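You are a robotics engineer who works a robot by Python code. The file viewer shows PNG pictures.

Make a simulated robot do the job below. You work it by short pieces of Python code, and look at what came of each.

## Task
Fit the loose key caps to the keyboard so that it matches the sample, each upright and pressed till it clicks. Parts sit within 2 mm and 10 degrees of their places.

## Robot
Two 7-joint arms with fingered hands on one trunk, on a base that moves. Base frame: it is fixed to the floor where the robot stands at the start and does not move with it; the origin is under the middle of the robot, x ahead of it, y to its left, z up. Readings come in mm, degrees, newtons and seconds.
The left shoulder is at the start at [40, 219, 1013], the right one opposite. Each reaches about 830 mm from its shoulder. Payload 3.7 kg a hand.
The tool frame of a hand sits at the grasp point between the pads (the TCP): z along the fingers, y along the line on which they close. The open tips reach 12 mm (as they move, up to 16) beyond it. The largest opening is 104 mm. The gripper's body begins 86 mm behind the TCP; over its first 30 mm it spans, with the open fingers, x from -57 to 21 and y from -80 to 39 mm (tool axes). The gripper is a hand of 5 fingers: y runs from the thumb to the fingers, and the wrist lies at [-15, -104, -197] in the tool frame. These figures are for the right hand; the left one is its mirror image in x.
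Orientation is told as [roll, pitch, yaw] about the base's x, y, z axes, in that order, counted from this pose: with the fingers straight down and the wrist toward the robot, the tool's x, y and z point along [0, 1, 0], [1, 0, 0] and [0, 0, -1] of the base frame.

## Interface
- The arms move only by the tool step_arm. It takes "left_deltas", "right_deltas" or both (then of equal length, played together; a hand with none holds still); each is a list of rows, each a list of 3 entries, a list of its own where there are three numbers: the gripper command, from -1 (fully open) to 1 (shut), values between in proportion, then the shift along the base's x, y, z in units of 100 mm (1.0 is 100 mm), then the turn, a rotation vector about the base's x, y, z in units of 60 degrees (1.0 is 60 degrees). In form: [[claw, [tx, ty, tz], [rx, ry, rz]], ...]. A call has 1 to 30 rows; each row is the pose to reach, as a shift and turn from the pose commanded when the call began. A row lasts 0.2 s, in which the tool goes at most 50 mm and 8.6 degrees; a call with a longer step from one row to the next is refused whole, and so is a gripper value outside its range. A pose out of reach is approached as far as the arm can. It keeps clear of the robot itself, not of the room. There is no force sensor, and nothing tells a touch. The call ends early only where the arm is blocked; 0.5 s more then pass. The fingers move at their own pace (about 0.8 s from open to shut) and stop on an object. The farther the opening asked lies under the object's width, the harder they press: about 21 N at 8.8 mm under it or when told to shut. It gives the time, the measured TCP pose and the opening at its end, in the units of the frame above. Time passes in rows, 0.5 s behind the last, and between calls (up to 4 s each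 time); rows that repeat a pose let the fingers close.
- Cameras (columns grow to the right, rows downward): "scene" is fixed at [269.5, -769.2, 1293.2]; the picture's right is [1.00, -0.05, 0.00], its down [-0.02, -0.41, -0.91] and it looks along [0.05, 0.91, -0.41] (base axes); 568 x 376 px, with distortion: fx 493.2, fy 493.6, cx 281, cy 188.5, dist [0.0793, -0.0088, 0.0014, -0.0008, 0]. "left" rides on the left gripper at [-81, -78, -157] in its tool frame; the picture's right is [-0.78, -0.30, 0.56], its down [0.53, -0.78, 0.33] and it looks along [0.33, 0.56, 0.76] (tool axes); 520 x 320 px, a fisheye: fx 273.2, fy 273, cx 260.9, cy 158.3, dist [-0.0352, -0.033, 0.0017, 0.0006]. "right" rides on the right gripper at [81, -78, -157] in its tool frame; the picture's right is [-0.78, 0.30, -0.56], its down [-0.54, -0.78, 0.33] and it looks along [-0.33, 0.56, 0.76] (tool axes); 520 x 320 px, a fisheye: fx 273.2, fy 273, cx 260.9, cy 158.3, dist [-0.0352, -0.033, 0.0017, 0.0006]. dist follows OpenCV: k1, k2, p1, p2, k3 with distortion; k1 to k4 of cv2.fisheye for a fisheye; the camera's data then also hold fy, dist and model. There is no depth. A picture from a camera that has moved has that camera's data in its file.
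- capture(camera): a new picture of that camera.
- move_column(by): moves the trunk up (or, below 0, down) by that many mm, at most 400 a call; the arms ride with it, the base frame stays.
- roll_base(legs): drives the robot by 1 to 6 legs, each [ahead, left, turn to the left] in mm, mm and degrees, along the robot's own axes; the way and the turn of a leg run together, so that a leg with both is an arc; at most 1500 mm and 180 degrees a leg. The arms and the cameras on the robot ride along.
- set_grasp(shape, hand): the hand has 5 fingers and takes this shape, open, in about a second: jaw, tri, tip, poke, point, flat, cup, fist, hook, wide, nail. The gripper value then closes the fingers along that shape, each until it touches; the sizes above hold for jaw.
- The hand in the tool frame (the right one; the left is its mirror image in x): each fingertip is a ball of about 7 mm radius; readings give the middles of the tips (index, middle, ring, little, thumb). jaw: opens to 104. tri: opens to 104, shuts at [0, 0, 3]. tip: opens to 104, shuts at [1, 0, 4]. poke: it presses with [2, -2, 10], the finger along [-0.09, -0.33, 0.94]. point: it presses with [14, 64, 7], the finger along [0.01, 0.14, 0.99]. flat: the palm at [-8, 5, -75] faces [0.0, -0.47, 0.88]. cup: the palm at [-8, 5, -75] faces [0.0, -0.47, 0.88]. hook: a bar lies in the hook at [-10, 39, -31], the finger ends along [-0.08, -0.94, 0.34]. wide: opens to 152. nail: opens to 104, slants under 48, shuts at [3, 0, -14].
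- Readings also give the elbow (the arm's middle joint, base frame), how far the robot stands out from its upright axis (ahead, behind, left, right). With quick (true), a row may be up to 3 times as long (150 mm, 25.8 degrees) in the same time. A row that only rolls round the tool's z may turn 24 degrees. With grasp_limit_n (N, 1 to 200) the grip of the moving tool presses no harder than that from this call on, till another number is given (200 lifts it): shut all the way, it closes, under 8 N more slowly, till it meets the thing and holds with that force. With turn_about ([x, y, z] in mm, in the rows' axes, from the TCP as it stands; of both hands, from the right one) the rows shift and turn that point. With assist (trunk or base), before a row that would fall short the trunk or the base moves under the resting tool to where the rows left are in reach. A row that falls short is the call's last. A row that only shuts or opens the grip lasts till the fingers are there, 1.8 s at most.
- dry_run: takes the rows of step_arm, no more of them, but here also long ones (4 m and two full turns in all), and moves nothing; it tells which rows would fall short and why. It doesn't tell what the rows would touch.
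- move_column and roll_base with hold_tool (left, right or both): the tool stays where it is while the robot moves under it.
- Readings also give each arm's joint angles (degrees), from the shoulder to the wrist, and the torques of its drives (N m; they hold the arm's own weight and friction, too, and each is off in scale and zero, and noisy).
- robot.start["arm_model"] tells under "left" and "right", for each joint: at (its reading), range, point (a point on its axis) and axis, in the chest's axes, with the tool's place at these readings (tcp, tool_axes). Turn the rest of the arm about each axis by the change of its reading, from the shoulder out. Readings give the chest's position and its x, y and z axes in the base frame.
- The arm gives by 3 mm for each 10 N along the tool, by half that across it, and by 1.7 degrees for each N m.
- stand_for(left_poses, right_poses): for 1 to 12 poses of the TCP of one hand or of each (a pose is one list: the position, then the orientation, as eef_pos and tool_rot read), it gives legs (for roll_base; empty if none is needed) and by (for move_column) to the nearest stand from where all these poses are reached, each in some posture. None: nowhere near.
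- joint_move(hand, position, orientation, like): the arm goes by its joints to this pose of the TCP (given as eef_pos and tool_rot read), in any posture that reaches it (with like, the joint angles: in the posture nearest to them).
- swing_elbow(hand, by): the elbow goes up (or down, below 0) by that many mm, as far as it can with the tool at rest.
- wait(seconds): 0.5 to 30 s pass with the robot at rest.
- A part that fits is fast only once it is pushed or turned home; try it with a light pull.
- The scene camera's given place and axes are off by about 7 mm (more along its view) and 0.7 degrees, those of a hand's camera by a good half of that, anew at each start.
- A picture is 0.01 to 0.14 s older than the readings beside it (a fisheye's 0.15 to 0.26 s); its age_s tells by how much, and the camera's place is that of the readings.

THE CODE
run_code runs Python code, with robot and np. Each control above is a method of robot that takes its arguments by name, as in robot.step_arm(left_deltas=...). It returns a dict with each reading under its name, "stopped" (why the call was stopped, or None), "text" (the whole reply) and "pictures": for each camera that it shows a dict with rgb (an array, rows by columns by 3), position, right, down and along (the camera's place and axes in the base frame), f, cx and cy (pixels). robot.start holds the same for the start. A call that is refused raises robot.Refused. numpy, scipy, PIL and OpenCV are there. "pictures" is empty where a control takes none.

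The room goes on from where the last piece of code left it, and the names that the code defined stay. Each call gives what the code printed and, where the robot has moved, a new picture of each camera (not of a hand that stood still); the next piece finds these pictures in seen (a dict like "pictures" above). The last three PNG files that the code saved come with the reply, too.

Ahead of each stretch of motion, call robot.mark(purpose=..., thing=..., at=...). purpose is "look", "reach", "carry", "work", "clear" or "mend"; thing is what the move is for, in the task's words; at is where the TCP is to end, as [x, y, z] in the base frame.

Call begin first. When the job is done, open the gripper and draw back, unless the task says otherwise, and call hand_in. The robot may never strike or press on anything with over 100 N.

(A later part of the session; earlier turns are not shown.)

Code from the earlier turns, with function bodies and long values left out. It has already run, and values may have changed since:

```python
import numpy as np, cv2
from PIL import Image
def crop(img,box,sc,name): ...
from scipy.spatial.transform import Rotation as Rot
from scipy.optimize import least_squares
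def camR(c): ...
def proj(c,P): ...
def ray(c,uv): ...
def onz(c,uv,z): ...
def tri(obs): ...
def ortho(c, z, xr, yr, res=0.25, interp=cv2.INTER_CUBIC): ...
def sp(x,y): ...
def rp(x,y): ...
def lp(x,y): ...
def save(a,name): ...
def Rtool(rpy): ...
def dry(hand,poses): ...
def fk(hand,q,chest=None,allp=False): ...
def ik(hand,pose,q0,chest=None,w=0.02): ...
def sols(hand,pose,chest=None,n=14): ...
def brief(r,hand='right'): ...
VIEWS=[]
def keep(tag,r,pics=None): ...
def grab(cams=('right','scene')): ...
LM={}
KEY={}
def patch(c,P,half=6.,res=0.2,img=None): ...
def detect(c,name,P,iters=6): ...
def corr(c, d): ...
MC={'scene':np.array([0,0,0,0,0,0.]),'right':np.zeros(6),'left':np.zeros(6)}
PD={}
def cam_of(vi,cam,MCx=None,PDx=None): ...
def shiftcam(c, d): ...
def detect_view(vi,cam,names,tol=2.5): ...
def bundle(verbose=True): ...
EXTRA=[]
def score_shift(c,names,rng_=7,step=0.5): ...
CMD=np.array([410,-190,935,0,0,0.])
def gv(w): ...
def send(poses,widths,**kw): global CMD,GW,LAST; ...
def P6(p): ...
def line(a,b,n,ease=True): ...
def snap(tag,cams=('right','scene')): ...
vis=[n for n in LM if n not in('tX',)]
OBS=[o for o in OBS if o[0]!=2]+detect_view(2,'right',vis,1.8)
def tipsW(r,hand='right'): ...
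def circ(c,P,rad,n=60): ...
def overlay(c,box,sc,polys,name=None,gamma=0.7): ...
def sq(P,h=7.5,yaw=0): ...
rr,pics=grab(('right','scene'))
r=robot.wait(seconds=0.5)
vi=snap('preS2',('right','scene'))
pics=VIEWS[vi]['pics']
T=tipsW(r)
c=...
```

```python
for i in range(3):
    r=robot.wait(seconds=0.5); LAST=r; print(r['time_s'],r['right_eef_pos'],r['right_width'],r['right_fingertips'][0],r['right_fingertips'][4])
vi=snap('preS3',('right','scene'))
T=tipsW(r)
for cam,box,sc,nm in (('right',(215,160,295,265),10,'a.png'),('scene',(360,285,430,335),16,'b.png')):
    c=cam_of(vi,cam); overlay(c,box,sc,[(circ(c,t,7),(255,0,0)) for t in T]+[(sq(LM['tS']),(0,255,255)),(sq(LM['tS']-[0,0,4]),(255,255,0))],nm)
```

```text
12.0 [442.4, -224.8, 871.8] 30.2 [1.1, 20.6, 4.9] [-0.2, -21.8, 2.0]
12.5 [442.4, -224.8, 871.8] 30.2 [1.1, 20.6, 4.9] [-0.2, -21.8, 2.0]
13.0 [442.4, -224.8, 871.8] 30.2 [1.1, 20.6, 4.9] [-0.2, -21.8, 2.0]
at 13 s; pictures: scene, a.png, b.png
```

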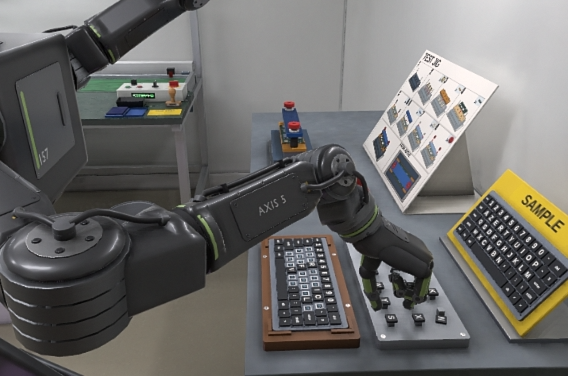

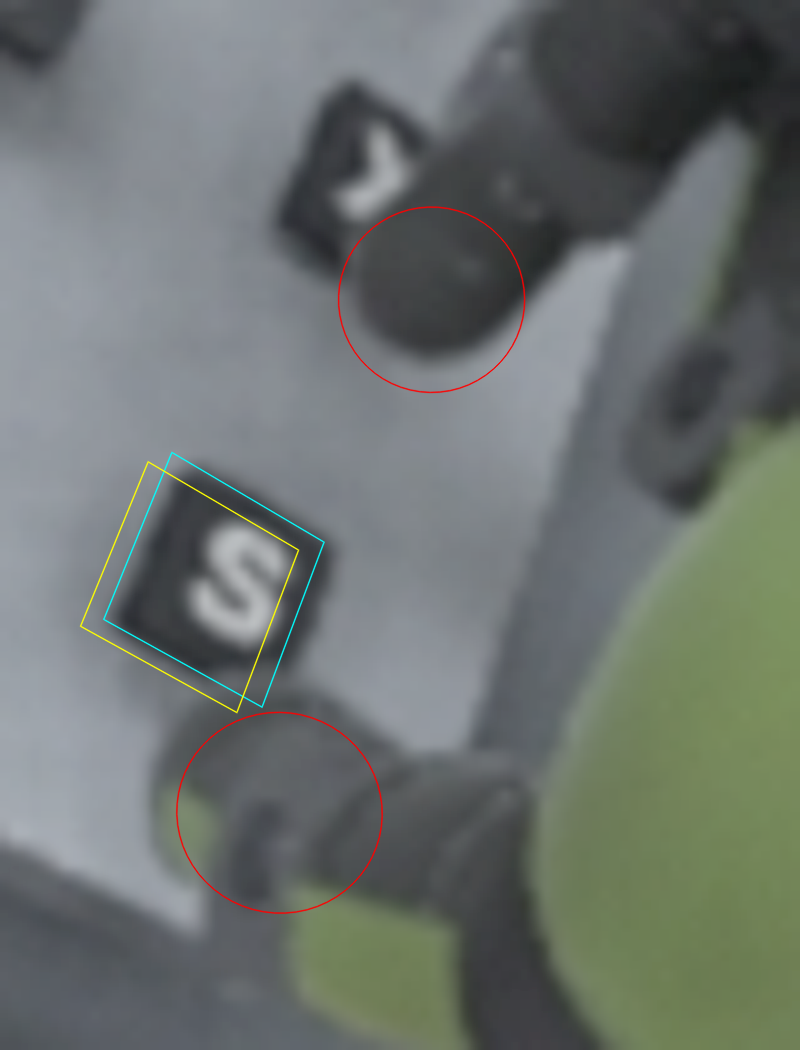

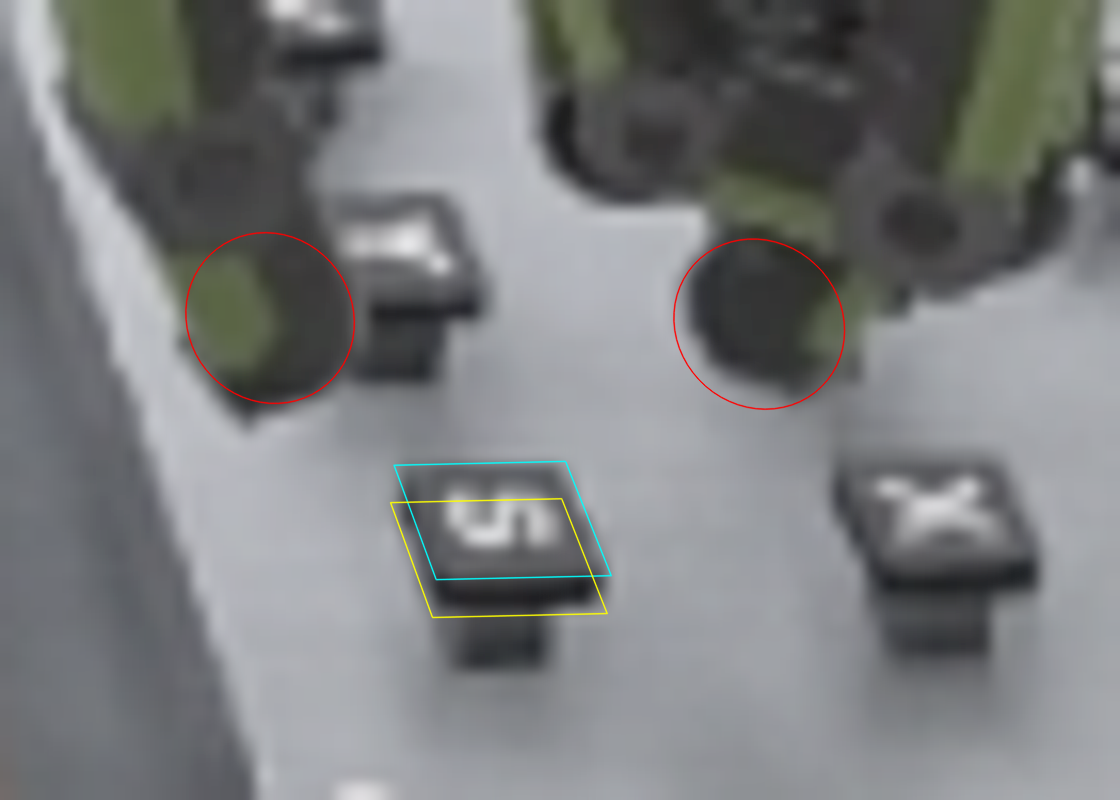

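```python
import inspect
def autoview(vi,cam='right',names=None,rng_=5):
    names=names or list(LM)
    PD[(vi,cam)]=np.zeros(6)
    _,dx,dy=score_shift(cam_of(vi,cam),names,rng_,0.5); PD[(vi,cam)]=np.array([-dx,-dy,0,0,0,0.])
    for tol in (1.8,0.7):
        ob=detect_view(vi,cam,names,tol)
        X=np.array([LM[o[2]] for o in ob]); uv=np.array([o[3] for o in ob]); c0=corr(VIEWS[vi]['pics'][cam],MC[cam])
        s=least_squares(lambda d:np.r_[((proj(shiftcam(c0,d),X)-uv)/0.1).ravel(),d/PN],PD[(vi,cam)],loss='soft_l1')
        PD[(vi,cam)]=s.x
    e=proj(cam_of(vi,cam),X)-uv
    return ob,np.sqrt((e**2).mean())
PN=np.array([.8,.8,.8,.1,.1,.1])
def bundle(verbose=True):
    names=sorted({o[2] for o in OBS}); ni={n:i for i,n in enumerate(names)}
    vs=sorted({(o[0],o[1]) for o in OBS}); mv=[v for v in vs if v[1]!='scene']
    grp={v:([ni[o[2]] for o in OBS if (o[0],o[1])==v],np.array([o[3] for o in OBS if (o[0],o[1])==v])) for v in vs}
    cams=['scene','right','left']; pri=np.array([[5,5,8]+[.45]*3,[2.5,2.5,4]+[.27]*3,[2.5,2.5,4]+[.27]*3])
    L0=np.array([LM[n] for n in names])
    ton=[ni[n] for n in names if n[0]=='t' and n not in('tN','tU','tQ')]; kk=[ni[n] for n in names if n[0]=='k']; dd=[ni[n] for n in names if n[0]=='d']
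    def f(x):
        M=dict(zip(cams,x[:18].reshape(3,6))); D=dict(zip(mv,x[18:18+6*len(mv)].reshape(-1,6))); X=x[18+6*len(mv):].reshape(-1,3); res=[]
        for v in vs:
            res.append(((proj(cam_of(v[0],v[1],M,D),X[grp[v][0]])-grp[v][1])/0.12).ravel())
        res+=[(x[:18].reshape(3,6)/pri).ravel(),(x[18:18+6*len(mv)].reshape(-1,6)/PN).ravel(),((X-L0)/50).ravel()]
        for g in (ton,kk,dd): res.append((X[g,2]-X[g,2].mean())/0.05)
        for e in EXTRA: res.append(e(M,D))
        return np.concatenate(res)
    x0=np.r_[np.concatenate([MC[c] for c in cams]),np.concatenate([PD.get(v,np.zeros(6)) for v in mv]),L0.ravel()]
    x=least_squares(f,x0,loss='soft_l1',f_scale=2.5,max_nfev=25).x
    for i,c in enumerate(cams): MC[c]=x[6*i:6*i+6].copy()
    for i,v in enumerate(mv): PD[v]=x[18+6*i:24+6*i].copy()
    X=x[18+6*len(mv):].reshape(-1,3)
    for n in names: LM[n]=X[ni[n]].copy()
    if verbose:
        for c in cams: print(c,MC[c].round(2))
        for v in vs:
            e=proj(cam_of(*v),X[grp[v][0]])-grp[v][1]; print(v,len(e),'rms',np.sqrt((e**2).mean()).round(2),'max',np.abs(e).max().round(2),PD.get(v,np.zeros(1)).round(2))
        print('z tray caps',X[ton,2].mean().round(2),'keys',X[kk,2].mean().round(2),'domes',X[dd,2].mean().round(2))
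ob,e=autoview(4,names=[n for n in LM if n not in('tX','tS')]); print(len(ob),e)
OBS=[o for o in OBS if o[0]<2]+ob; bundle()
TIPOBS={'i':([257.85,187.55],[407.3,304.0]),'t':([240.75,238.25],[376.5,304.4])}
for k,(a,b) in TIPOBS.items(): print(k,tri([(cam_of(4,'right'),np.array(a)),(cam_of(4,'scene'),np.array(b))]))
CAMT=np.array([81,-78,-157.])
def tcp_of(vi,D=None):
    c=VIEWS[vi]['pics']['right']; R=Rtool(VIEWS[vi]['r']['right_tool_rot'])
    return c['position']-R@CAMT+(PD if D is None else D)[(vi,'right')][:3]
print('tcp',tcp_of(4),tcp_of(1),tcp_of(0),'tips',tipsW(VIEWS[4]['r']),LM['tS'])
```

```text
39 0.10226532989991016
scene [-2.86  0.06 -0.66 -0.17 -0.48 -0.09]
right [ 2.04 -3.32  1.34 -0.32  0.28 -0.17]
left [ 1.56  2.92  0.06 -0.13  0.06 -0.04]
(0, 'left') 34 rms 0.05 max 0.12 [-0.02 -0.37  0.11 -0.01 -0.02 -0.03]
(0, 'right') 55 rms 0.07 max 0.21 [-0.46 -0.45  0.02  0.01  0.03  0.04]
(0, 'scene') 31 rms 0.1 max 0.35 [0.]
(1, 'left') 34 rms 0.09 max 0.29 [-0.24  0.39 -0.29  0.    0.02  0.03]
(1, 'right') 55 rms 0.05 max 0.17 [ 0.79 -0.53  0.46 -0.09 -0.04 -0.  ]
(4, 'right') 39 rms 0.05 max 0.13 [ 0.03  1.06 -0.3   0.03  0.05 -0.06]
z tray caps 847.84 keys 842.9 domes 840.39
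i (array([ 464.36994588, -222.3365297 ,  866.9073239 ]), [array([ 0.1, -0.1]), array([-0.1,  0. ])])
t (array([ 421.96978845, -222.90510976,  867.93120909]), [array([-0.1,  0.1]), array([ 0.1, -0. ])])
tcp [ 442.8479241  -223.52969048  872.99583502] [ 410.60873928 -189.7176617   935.45935438] [ 394.83617697 -255.87235097 1108.37410965] tips [[ 463.0065512  -223.65548262  866.93788855]
 [ 420.60390063 -225.03455075  869.76160887]] [ 442.7095075  -225.03274662  847.841799  ]
at 13 s; pictures: none, as the robot has not moved
```

```python
robot.mark(purpose='reach',thing='key cap S',at=[442,-226.4,853.3])
tgt=[442,-226.4,853.3]
ps=line(CMD,tgt,4)+[P6(tgt)]*2; r=send(ps,[27]*5+[0],grasp_limit_n=5); brief(r)
r=robot.wait(seconds=0.5); LAST=r; brief(r)
vi=snap('gripS')
ob,e=autoview(vi,names=[n for n in LM if n not in('tX','tS')]); print(len(ob),e,tcp_of(vi))
for cam,box,sc,nm in (('right',(225,170,295,250),12,'a.png'),('scene',(360,290,430,340),16,'b.png')):
    c=cam_of(vi,cam); overlay(c,box,sc,[(sq(LM['tS']),(0,255,255))],nm)
```

```text
t 15.8 stop None pos [442.0, -226.1, 853.4] rot [0.1, -0.1, 0.1] w 12.6
  tips [[0.3, 12.1, 4.2], [-9.3, -2.5, -52.0], [-25.6, -6.6, -59.3], [-36.1, -7.3, -66.0], [-0.6, -13.0, 2.8]] q [77.0, 45.4, -81.9, 90.1, 52.8, -63.0, 51.2]
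t 16.3 stop None pos [442.0, -226.2, 853.3] rot [0.1, -0.1, 0.1] w 12.5
  tips [[0.3, 12.1, 4.2], [-9.1, -3.3, -56.4], [-24.7, -5.9, -62.3], [-36.1, -6.0, -68.8], [-0.6, -13.0, 2.8]] q [77.0, 45.4, -81.9, 90.1, 52.8, -63.0, 51.2]
37 0.06854359340983239 [ 441.41649835 -225.52817843  854.80360497]
at 16 s; pictures: scene, right, a.png, b.png
```

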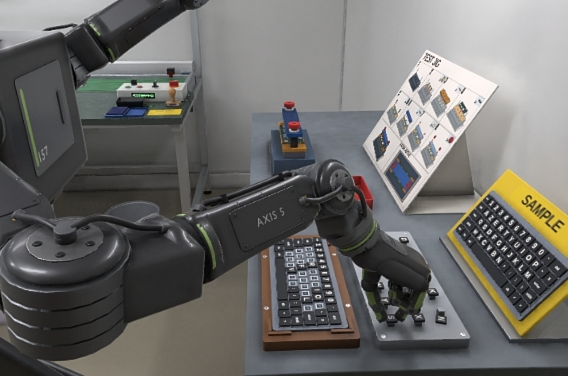

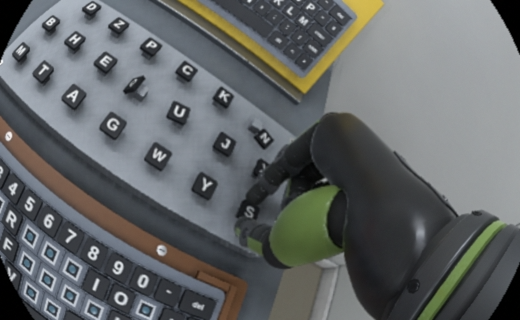

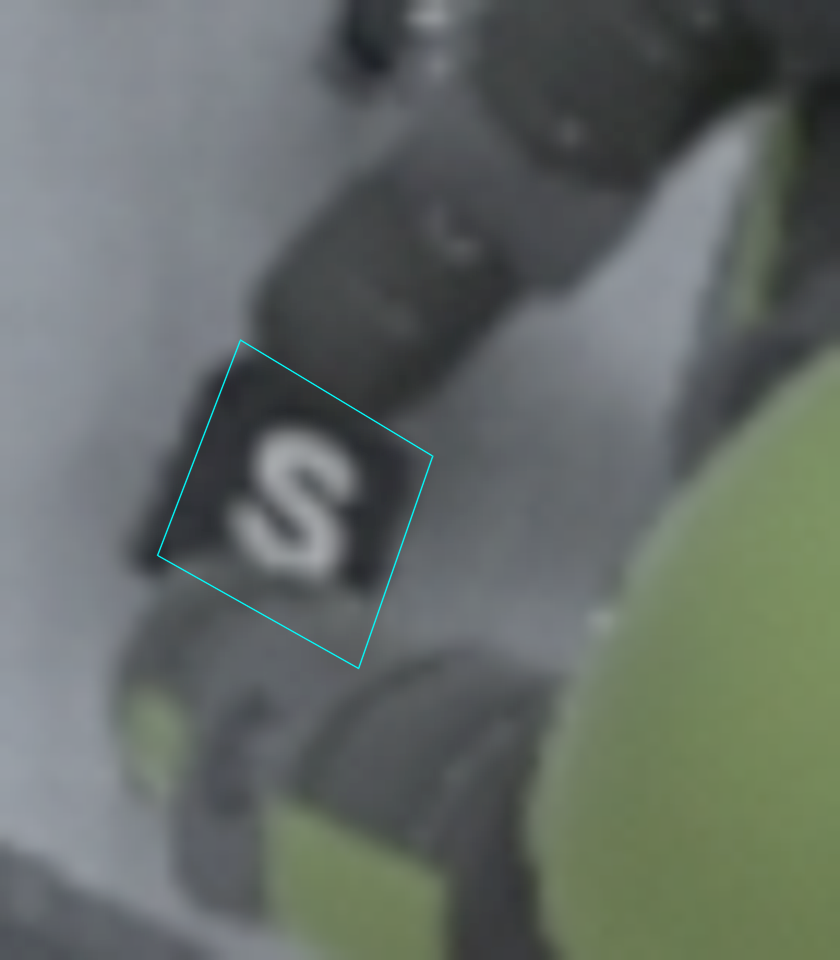

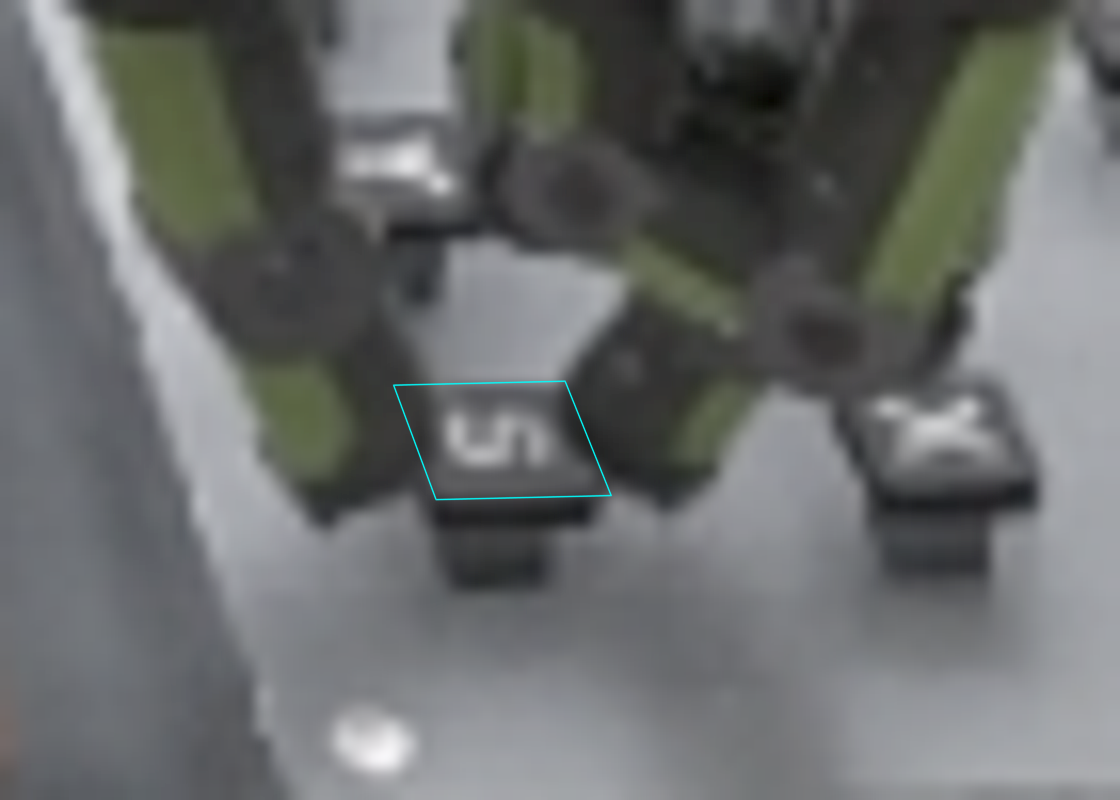

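```python
OBS+=ob; bundle(False)
def fitgrids():
    global SOCK,GOFF,TC,ZT,ZK
    ns=[n for n in LM if n[0]=='d']; A=np.array([[1,KEY[n[1]][0],KEY[n[1]][1]] for n in ns]); B=np.array([LM[n][:2] for n in ns])
    C=np.linalg.lstsq(A,B,rcond=None)[0]; print('kb',C.round(3),np.std(A@C-B,0).round(2))
    SOCK={k:np.array([1,*KEY[k]])@C for k in KEY}
    print({k:(LM['k'+k][:2]-SOCK[k]).round(1).tolist() for k in 'IO08V'})
    idx={}
    for j,(row,o) in enumerate((('MTAGWYS',0),('BHEQUJX',0),('DZPCKN',.5))):
        for i,k in enumerate(row): idx[k]=[1,j,i+o]
    use='MAGWSBHEXDZCK'; A=np.array([idx[k] for k in use]); B=np.array([LM['t'+k][:2] for k in use])
    C=np.linalg.lstsq(A,B,rcond=None)[0]; C[0]+=np.mean([LM['t'+k][:2]-np.array(idx[k])@C for k in 'HXZS'],0); print('tray',C.round(3))
    TC={k:np.array(idx[k])@C for k in idx}
    GOFF={k:LM['t'+k][:2]-TC[k] for k in idx if k not in 'QNU'}; print({k:v.round(1).tolist() for k,v in GOFF.items()})
    ZT=LM['tS'][2]; ZK=LM['kO'][2]; print(ZT,ZK,LM['dS'][2])
fitgrids()
print(tcp_of(5),CMD)
def arc(a,b,zc,n):
    # flowing path: straight up, over, straight down
    a=P6(a); b=P6(b); t=np.arange(1,n+1)/n; out=[]
    sm=lambda u:(lambda v:v*v*(3-2*v))(np.clip(u,0,1))
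    for u in t:
        p=a+(b-a)*sm((u-1.2/n)/(1-2.2/n))
        up=sm(u/(3./n)); dn=sm((u-(1-3./n))/(3./n))
        p[2]=a[2]+(zc-a[2])*up+(b[2]-zc)*dn
        out.append(p)
    return out
d=SOCK['S']-TC['S']; tgt=np.r_[CMD[:2]+d,CMD[2]+ZK-ZT+14]; print(tgt)
robot.mark(purpose='carry',thing='key cap S',at=[float(v) for v in tgt-[0,0,8]])
ps=arc(CMD,tgt,CMD[2]+22,11); print(np.array(ps)[:,:3].round(1))
r=send(ps+[ps[-1]],[0]*12); brief(r)
vi=snap('overS')
```

```text
kb [[ 3.65266e+02 -2.89280e+01]
 [-1.74000e+01  3.00000e-03]
 [ 5.30000e-02 -1.74290e+01]] [0.05 0.07]
{'I': [0.1, 0.0], 'O': [0.0, 0.1], '0': [0.1, 0.2], '8': [0.1, 0.2], 'V': [0.3, 0.0]}
tray [[ 4.42438e+02  2.11800e+00]
 [ 3.80260e+01  3.17000e-01]
 [ 5.60000e-02 -3.79170e+01]]
{'M': [0.1, 0.2], 'T': [1.2, 0.3], 'A': [-0.2, 0.3], 'G': [-0.1, 0.5], 'W': [0.1, 0.3], 'Y': [0.8, 0.3], 'S': [-0.0, 0.0], 'B': [0.1, 0.3], 'H': [0.1, 0.1], 'E': [0.0, 0.7], 'J': [-0.4, -0.6], 'X': [0.1, -0.0], 'D': [0.0, 0.1], 'Z': [-0.1, -0.1], 'P': [0.9, 0.4], 'C': [0.0, 0.5], 'K': [0.1, 0.6]}
847.5962383805784 842.6682270584178 840.1459295327237
[ 441.22165915 -225.84939832  854.58556323] [ 442.  -226.4  853.3    0.     0.     0. ]
[329.76161562 -51.72343522 862.37198868]
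[[ 442.  -226.4  859. ]
 [ 439.4 -222.3  869.6]
 [ 429.8 -207.5  875.3]
 [ 415.1 -184.6  875.3]
 [ 397.3 -156.8  875.3]
 [ 378.2 -127.2  875.3]
 [ 360.   -98.8  875.3]
 [ 344.5  -74.7  875.3]
 [ 333.8  -58.   871.9]
 [ 329.8  -51.7  865.7]
 [ 329.8  -51.7  862.4]]
t 19.3 stop None pos [329.5, -49.9, 862.6] rot [0.1, -0.1, 0.1] w 0.1
  tips [[1.9, 5.7, 3.6], [-9.2, -2.1, -56.1], [-24.6, -4.4, -64.0], [-36.1, -6.0, -68.8], [0.7, -6.1, 2.8]] q [76.9, 28.5, -84.3, 111.1, 42.2, -87.7, 81.2]
at 19 s; pictures: scene, right
```

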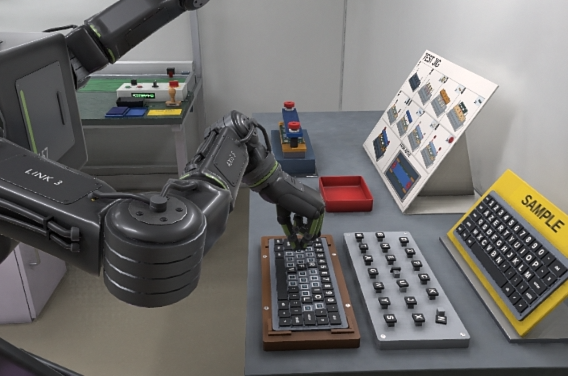

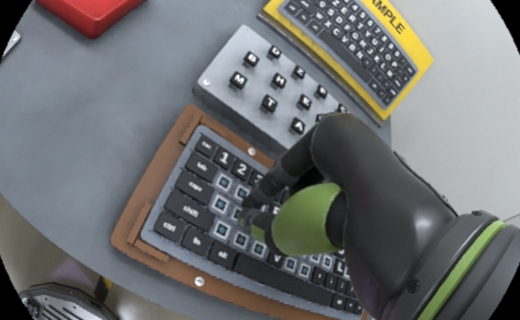

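```python
c=cam_of(vi,'scene'); overlay(c,(360,290,460,340),12,[(sq(LM['tS']),(0,255,255))],'a.png')
P=detect(c,'tS',LM['tS']); print(P-LM['tS'])
crop(VIEWS[vi]['pics']['scene']['rgb'],(250,200,480,360),5,'b.png')
crop(VIEWS[vi]['pics']['right']['rgb'],(190,150,310,270),8,'c.png')
```

```text
[-1.58058066  0.03344802  0.        ]
at 19 s; pictures: a.png, b.png, c.png
```

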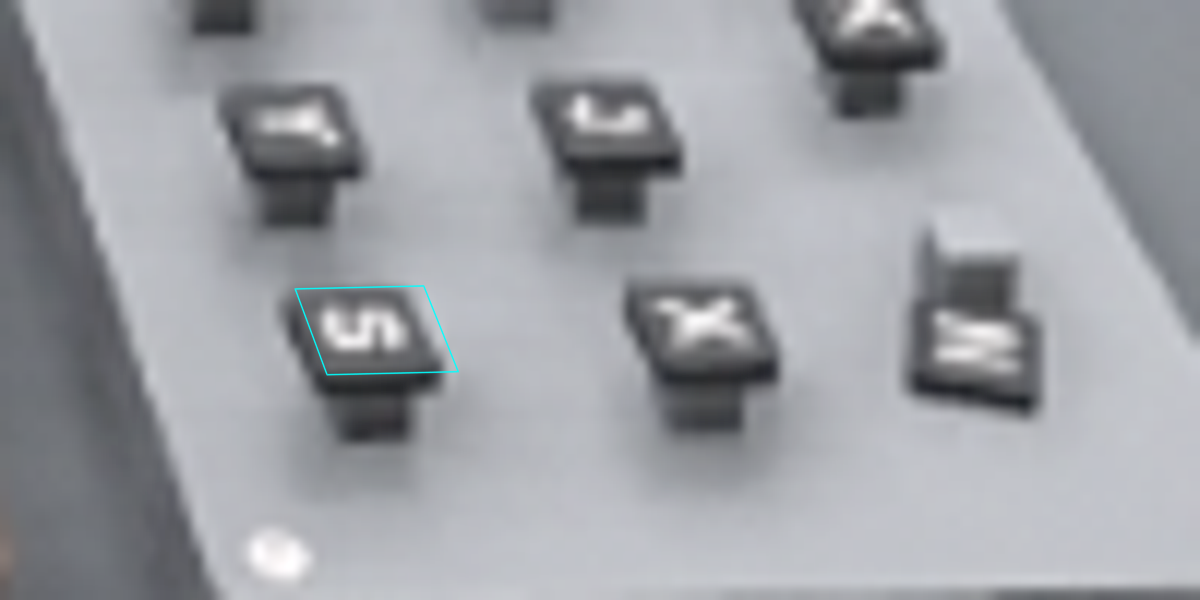

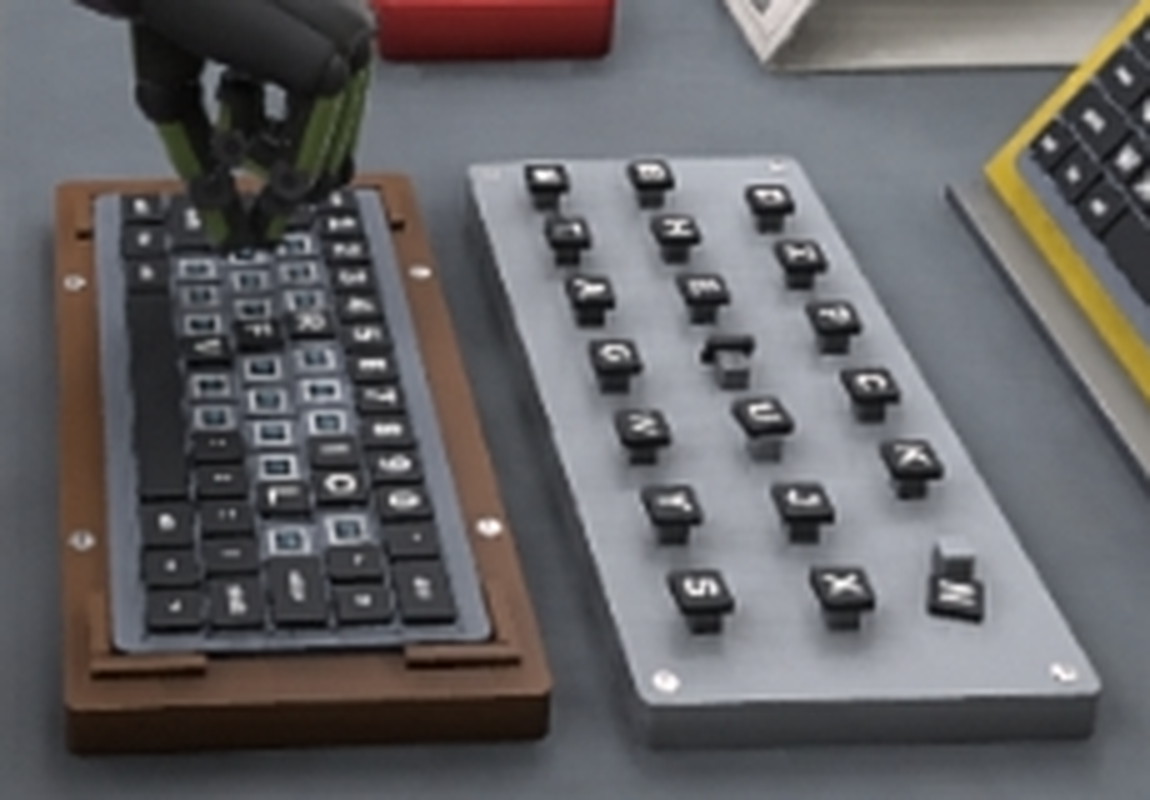

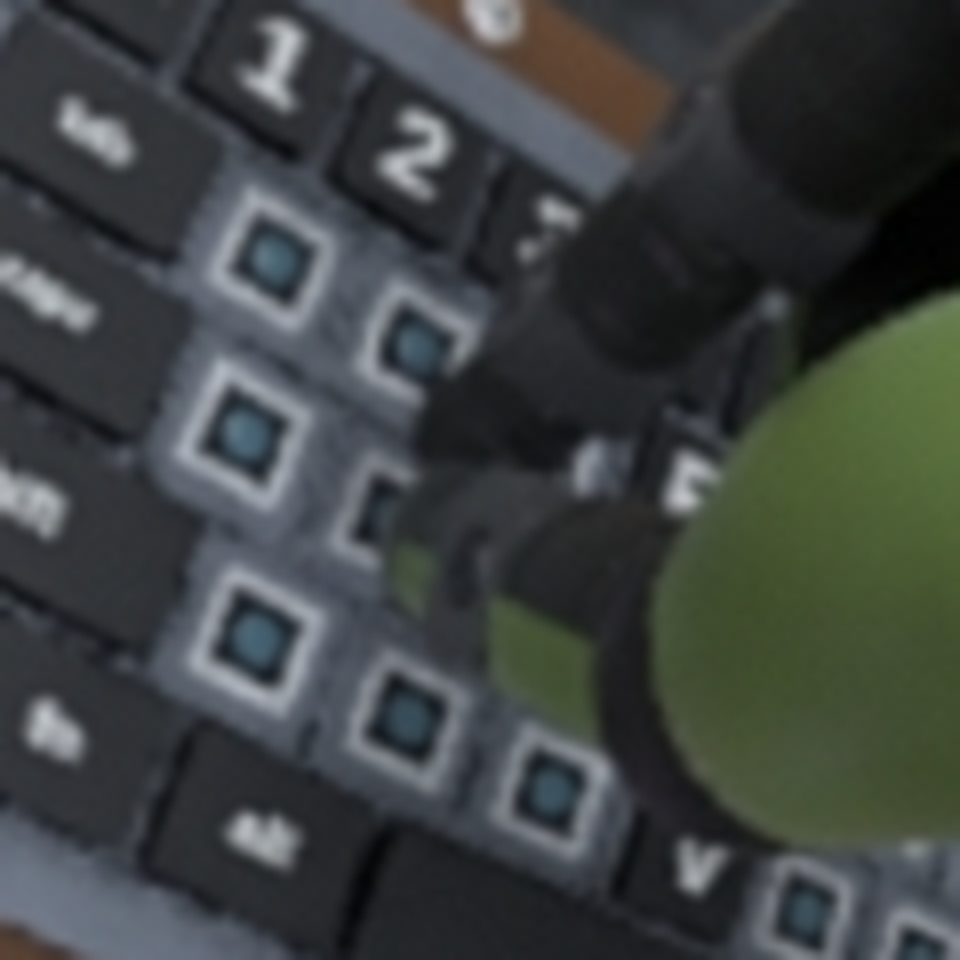

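```python
LM['tS']=P.copy()
robot.mark(purpose='mend',thing='key cap G',at=[442,-113,850])
r=robot.set_grasp(shape='nail',hand='right'); brief(r); GW=104
tgt=[442,-113,862]
ps=arc(CMD,tgt,876,9); r=send(ps+[ps[-1]]*2,[22]*11); brief(r)
r=robot.wait(seconds=0.5); LAST=r; brief(r)
vi=snap('preG')
ob,e=autoview(vi,names=[n for n in LM if n not in('tG','tS')]); print(len(ob),e,tcp_of(vi))
T=tipsW(r)
for cam,box,sc,nm in (('right',(225,160,305,260),10,'a.png'),('scene',(348,240,418,290),16,'b.png')):
    c=cam_of(vi,cam); overlay(c,box,sc,[(circ(c,t,rd),(255,0,0)) for t,rd in zip(T,(6.1,7.3))]+[(sq(LM['tG']),(0,255,255))],nm)
```

```text
t 20.2 stop None pos [329.6, -50.1, 862.7] rot [0.1, -0.1, 0.1] w 95.3
  tips [[0.7, 55.3, 3.4], [-8.5, -4.9, -47.9], [-24.6, -8.4, -56.9], [-36.0, -7.7, -64.0], [0.2, -55.6, 3.3]] q [76.9, 28.5, -84.3, 111.1, 42.2, -87.7, 81.2]
t 22.6 stop None pos [442.3, -111.6, 862.9] rot [0.1, -0.1, 0.1] w 22.3
  tips [[3.5, 19.0, -14.5], [-9.5, -4.0, -47.3], [-25.6, -7.4, -55.5], [-36.8, -7.9, -62.3], [3.6, -18.6, -15.2]] q [78.7, 30.4, -82.9, 88.0, 48.0, -71.4, 61.9]
t 23.1 stop None pos [442.3, -111.5, 863.0] rot [0.1, -0.1, 0.1] w 22.7
  tips [[3.5, 19.0, -14.5], [-9.5, -4.0, -47.3], [-25.1, -7.1, -55.0], [-35.9, -8.1, -61.5], [3.6, -18.6, -15.2]] q [78.7, 30.4, -82.9, 88.0, 48.0, -71.4, 62.0]
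19 0.1425889271986557 [ 441.26774428 -112.12840994  862.90738831]
at 23 s; pictures: scene, right, a.png, b.png
```

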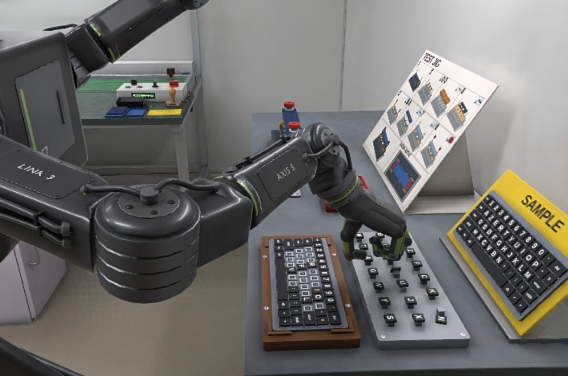

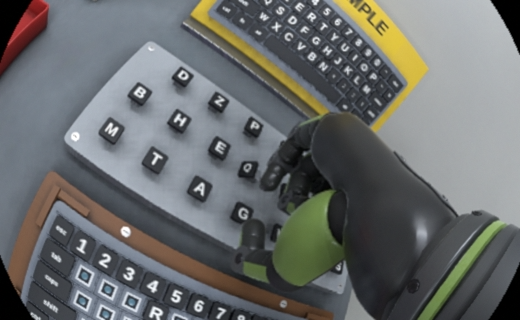

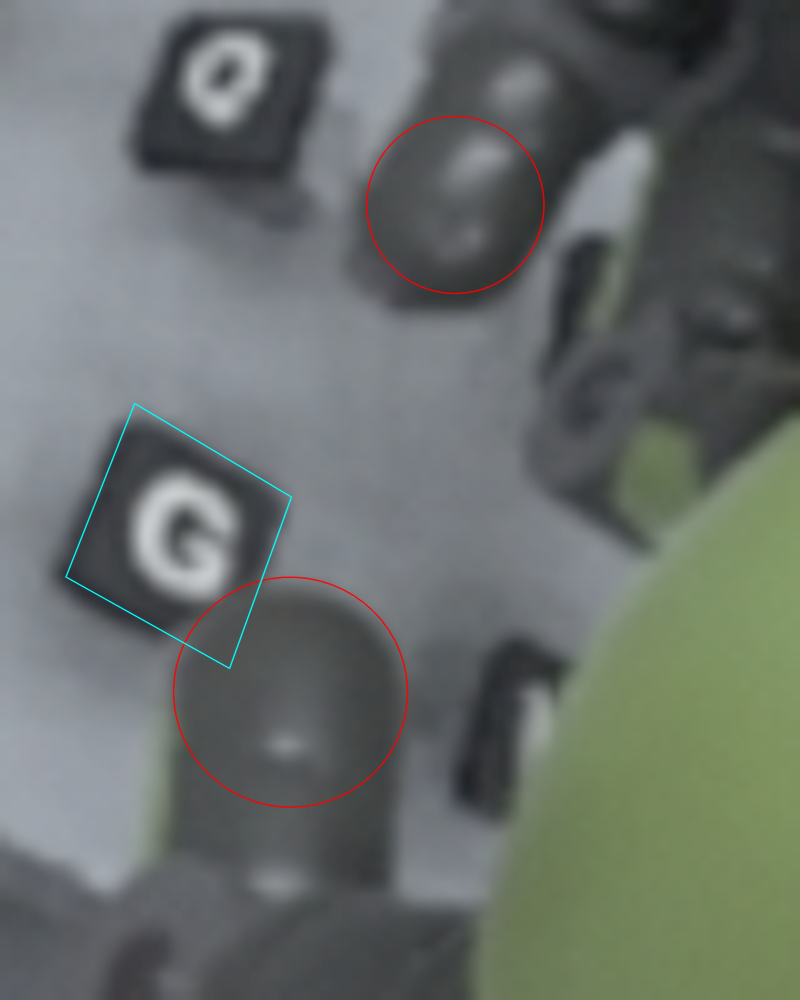

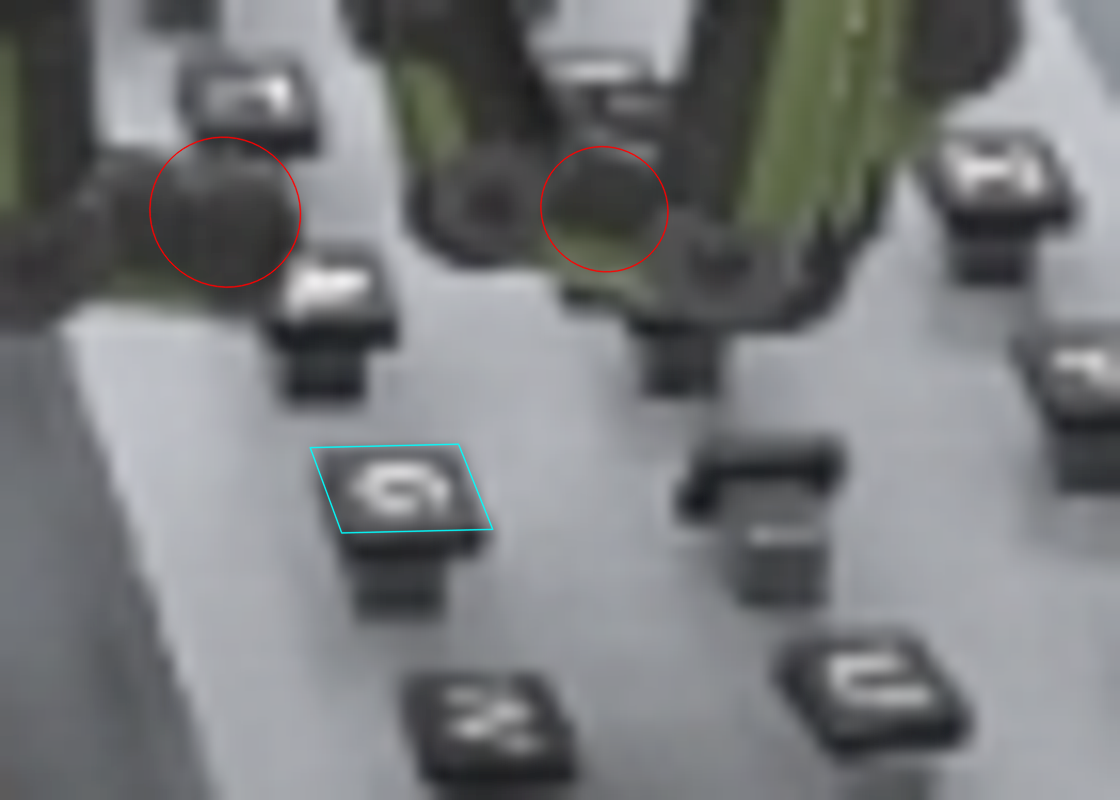

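```python
def avgpic(cam,n=6):
    ps=[robot.capture(camera=cam)['pictures'][cam] for _ in range(n)]
    c=dict(ps[0]); c['rgb']=np.mean([p['rgb'].astype(float) for p in ps],0).round().astype(np.uint8); return c
sa=corr(avgpic('scene'),MC['scene']); la=corr(avgpic('left'),MC['left'])
overlay(sa,(330,215,425,285),13,[],'a.png',0.5)
print(proj(la,T))
u=proj(la,T).mean(0).astype(int)
overlay(la,(u[0]-35,u[1]-35,u[0]+35,u[1]+35),13,[(circ(la,t,rd),(255,0,0)) for t,rd in zip(T,(6.1,7.3))],'b.png',0.6)
overlay(cam_of(vi,'right'),(215,120,325,290),7,[],'c.png',0.55);
```

```text
[[416.77540165 110.04189522]
 [426.58004841 122.66765668]]
at 23 s; pictures: a.png, b.png, c.png
```

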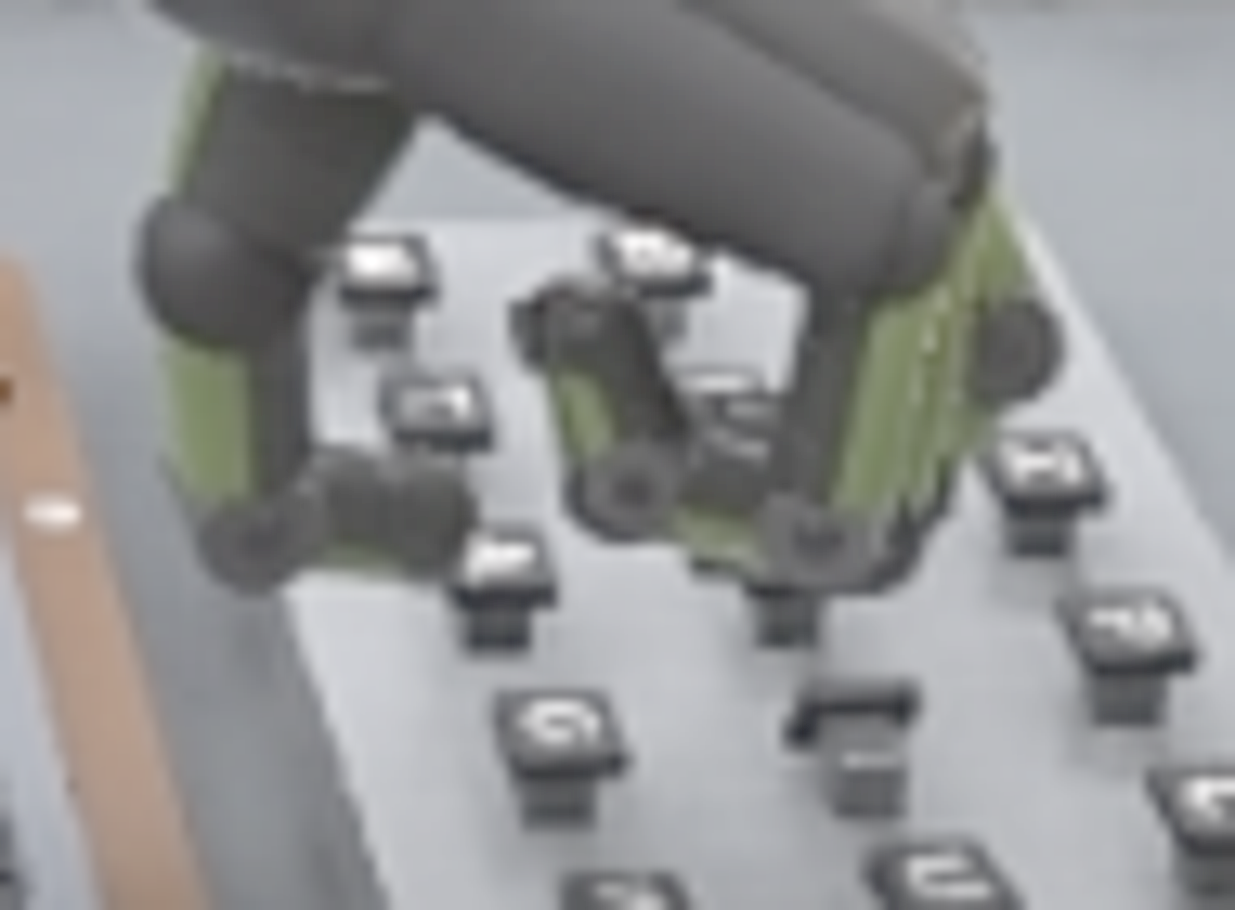

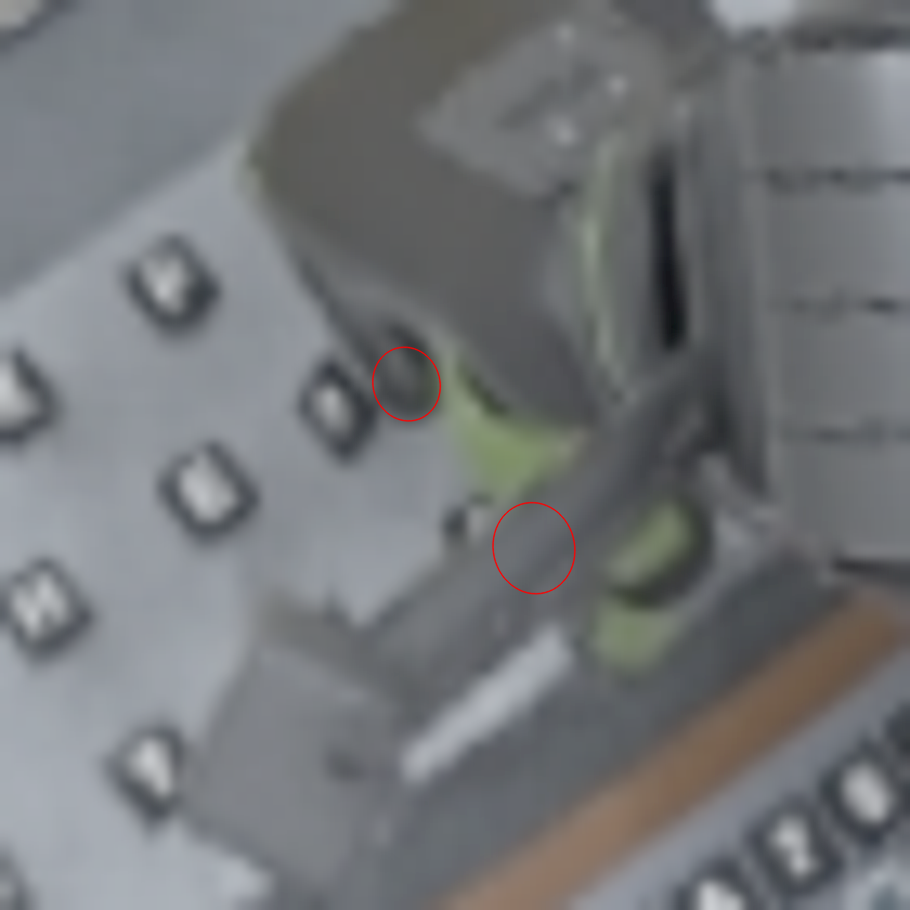

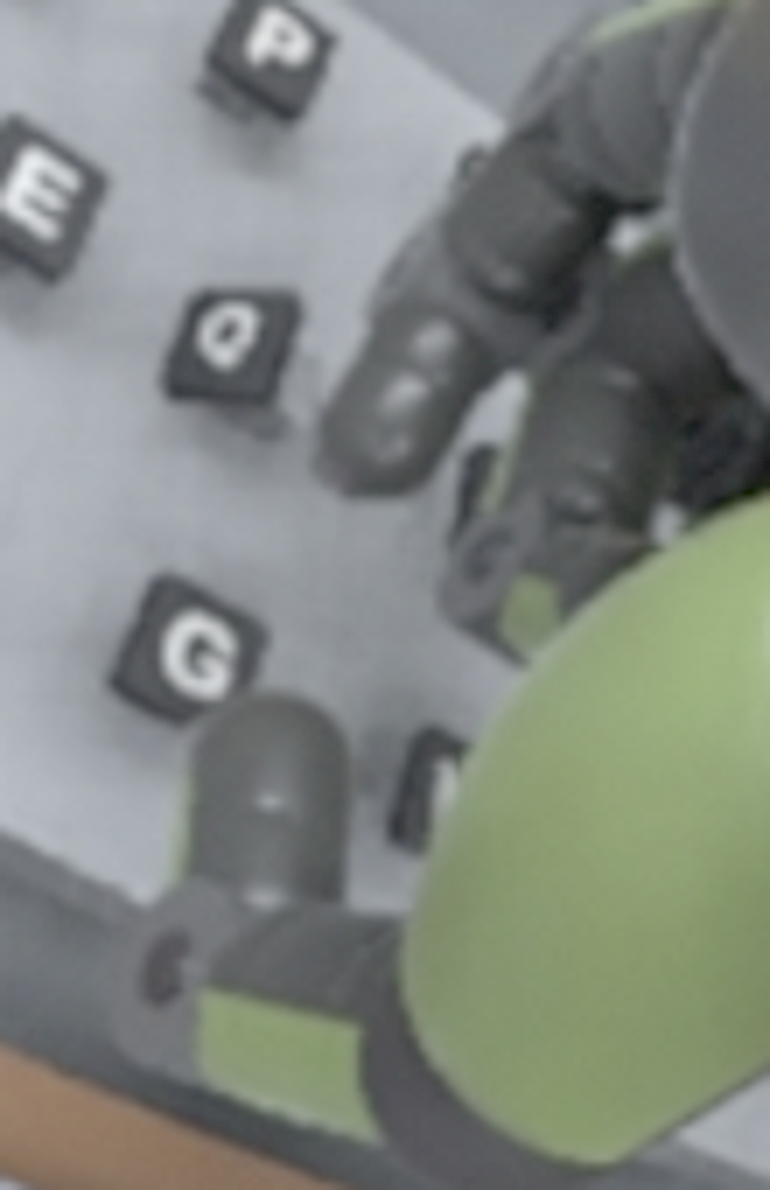

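```python
def bp(box,sc,x,y): return np.array([box[0]+(x+.5)/sc-.5,box[1]+(y+.5)/sc-.5])
ob,e=autoview(vi,names=[n for n in LM if n in ('tD','tZ','tP','tB','tH','tE','tM','tT','tA','tG','k1','k2','k3','k4','k5','k6','dA','dZ','dE','dQ','dS','kR')]); print(len(ob),e,tcp_of(vi))
OBS+=ob
cR=cam_of(vi,'right'); cS=cam_of(vi,'scene')
print('thumb',tri([(cR,bp((225,160),10,288,700)),(cS,bp((330,215),13,415,512))]))
for z in (868,869,870,871): print(z,'idx nail corner',onz(cR,bp((225,160),10,350,268),z).round(1),onz(cR,bp((225,160),10,398,305),z).round(1),'scene',onz(cS,bp((330,215),13,692,566),z).round(1),'thumb under',onz(cS,bp((330,215),13,450,578),z).round(1))
for z in (876,877,878): print(z,'idx ball',onz(cR,bp((225,160),10,452,215),z).round(1),'thumb ball',onz(cR,bp((225,160),10,288,700),z).round(1))
print(T,TC['G'],ZT)
```

```text
20 0.13961880599988133 [ 441.26922111 -112.1384531   862.86284275]
thumb (array([ 423.56223699, -108.81073742,  876.61413323]), [array([-0.1,  0.2]), array([ 0.1, -0. ])])
868 idx nail corner [ 458.1 -106.7  868. ] [ 457.7 -111.3  868. ] scene [ 457.9 -108.8  868. ] thumb under [ 428.  -110.3  868. ]
869 idx nail corner [ 457.5 -106.2  869. ] [ 457.1 -110.8  869. ] scene [ 457.4 -110.4  869. ] thumb under [ 427.6 -111.8  869. ]
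870 idx nail corner [ 456.9 -105.8  870. ] [ 456.5 -110.3  870. ] scene [ 457.  -111.9  870. ] thumb under [ 427.2 -113.4  870. ]
871 idx nail corner [ 456.3 -105.3  871. ] [ 455.9 -109.8  871. ] scene [ 456.5 -113.5  871. ] thumb under [ 426.8 -114.9  871. ]
876 idx ball [ 461.4 -108.8  876. ] thumb ball [ 424.  -109.2  876. ]
877 idx ball [ 460.7 -108.3  877. ] thumb ball [ 423.6 -108.6  877. ]
878 idx ball [ 460.1 -107.8  878. ] thumb ball [ 423.2 -108.1  878. ]
[[ 461.26855981 -107.99220088  877.53922571]
 [ 423.66727991 -107.9590493   878.17377376]] [ 442.60425475 -111.63442194] 847.5962383805784
at 23 s; pictures: none, as the robot has not moved
```

```python
B=((215,120),7)
for z in (877,879,881,883,885): print(z,'idx DIP',onz(cR,bp(*B,460,290),z).round(1),'hub',onz(cR,bp(*B,412,268),z).round(1),'thumb IP hub R',onz(cR,bp(*B,170,970),z).round(1),'hub S',onz(cS,bp((330,215),13,255,540),z).round(1))
print('curled middle DIP hub',[onz(cR,bp(*B,487,555),z).round(1) for z in (885,890,895)])
print('curled DIP S',[onz(cS,bp((330,215),13,632,490),z).round(1) for z in (890,895,900)])
```

```text
877 idx DIP [ 480.4 -111.2  877. ] hub [ 479.1 -105.1  877. ] thumb IP hub R [ 402.5 -105.9  877. ] hub S [ 402.9 -114.9  877. ]
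879 idx DIP [ 478.8 -110.1  879. ] hub [ 477.5 -104.   879. ] thumb IP hub R [ 402.  -104.8  879. ] hub S [ 402.2 -118.   879. ]
881 idx DIP [ 477.2 -109.   881. ] hub [ 476. -103.  881.] thumb IP hub R [ 401.5 -103.8  881. ] hub S [ 401.5 -121.2  881. ]
883 idx DIP [ 475.7 -107.9  883. ] hub [ 474.4 -102.   883. ] thumb IP hub R [ 401.  -102.8  883. ] hub S [ 400.9 -124.3  883. ]
885 idx DIP [ 474.1 -106.8  885. ] hub [ 472.9 -101.   885. ] thumb IP hub R [ 400.5 -101.8  885. ] hub S [ 400.2 -127.5  885. ]
curled middle DIP hub [array([ 450.1, -118.7,  885. ]), array([ 447. , -115.5,  890. ]), array([ 444. , -112.3,  895. ])]
curled DIP S [array([ 444.8, -126.4,  890. ]), array([ 442.6, -134.4,  895. ]), array([ 440.4, -142.4,  900. ])]
at 23 s; pictures: none, as the robot has not moved
```

```python
robot.mark(purpose='reach',thing='key cap G',at=[442,-116,839])
tgt=P6([442,-116,839.2])
ps=line(CMD,tgt,5); 
for p in ps[1:]: p[:2]=tgt[:2]
r=send(ps+[tgt],[22]*6); brief(r)
vi=snap('atG')
NEAR=[n for n in LM if n not in('tS','tG')]
ob,e=autoview(vi,names=NEAR); print(len(ob),e,tcp_of(vi))
for cam,box,sc,nm in (('right',(230,170,300,250),12,'a.png'),('scene',(348,250,408,290),20,'b.png')):
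    c=cam_of(vi,cam); overlay(c,box,sc,[(sq(np.r_[TC['G'],ZT],7.4),(0,255,255))],nm,0.55)
```

```text
t 24.4 stop None pos [442.2, -116.6, 837.7] rot [0.1, -0.1, 0.1] w 22.7
  tips [[3.5, 19.0, -14.5], [-9.5, -4.0, -47.3], [-25.1, -7.1, -55.0], [-35.9, -8.1, -61.5], [3.6, -18.6, -15.2]] q [76.3, 30.6, -83.5, 87.3, 45.8, -69.2, 62.5]
18 0.19532845617643502 [ 441.19157857 -115.03494247  841.13441629]
at 24 s; pictures: scene, right, a.png, b.png
```

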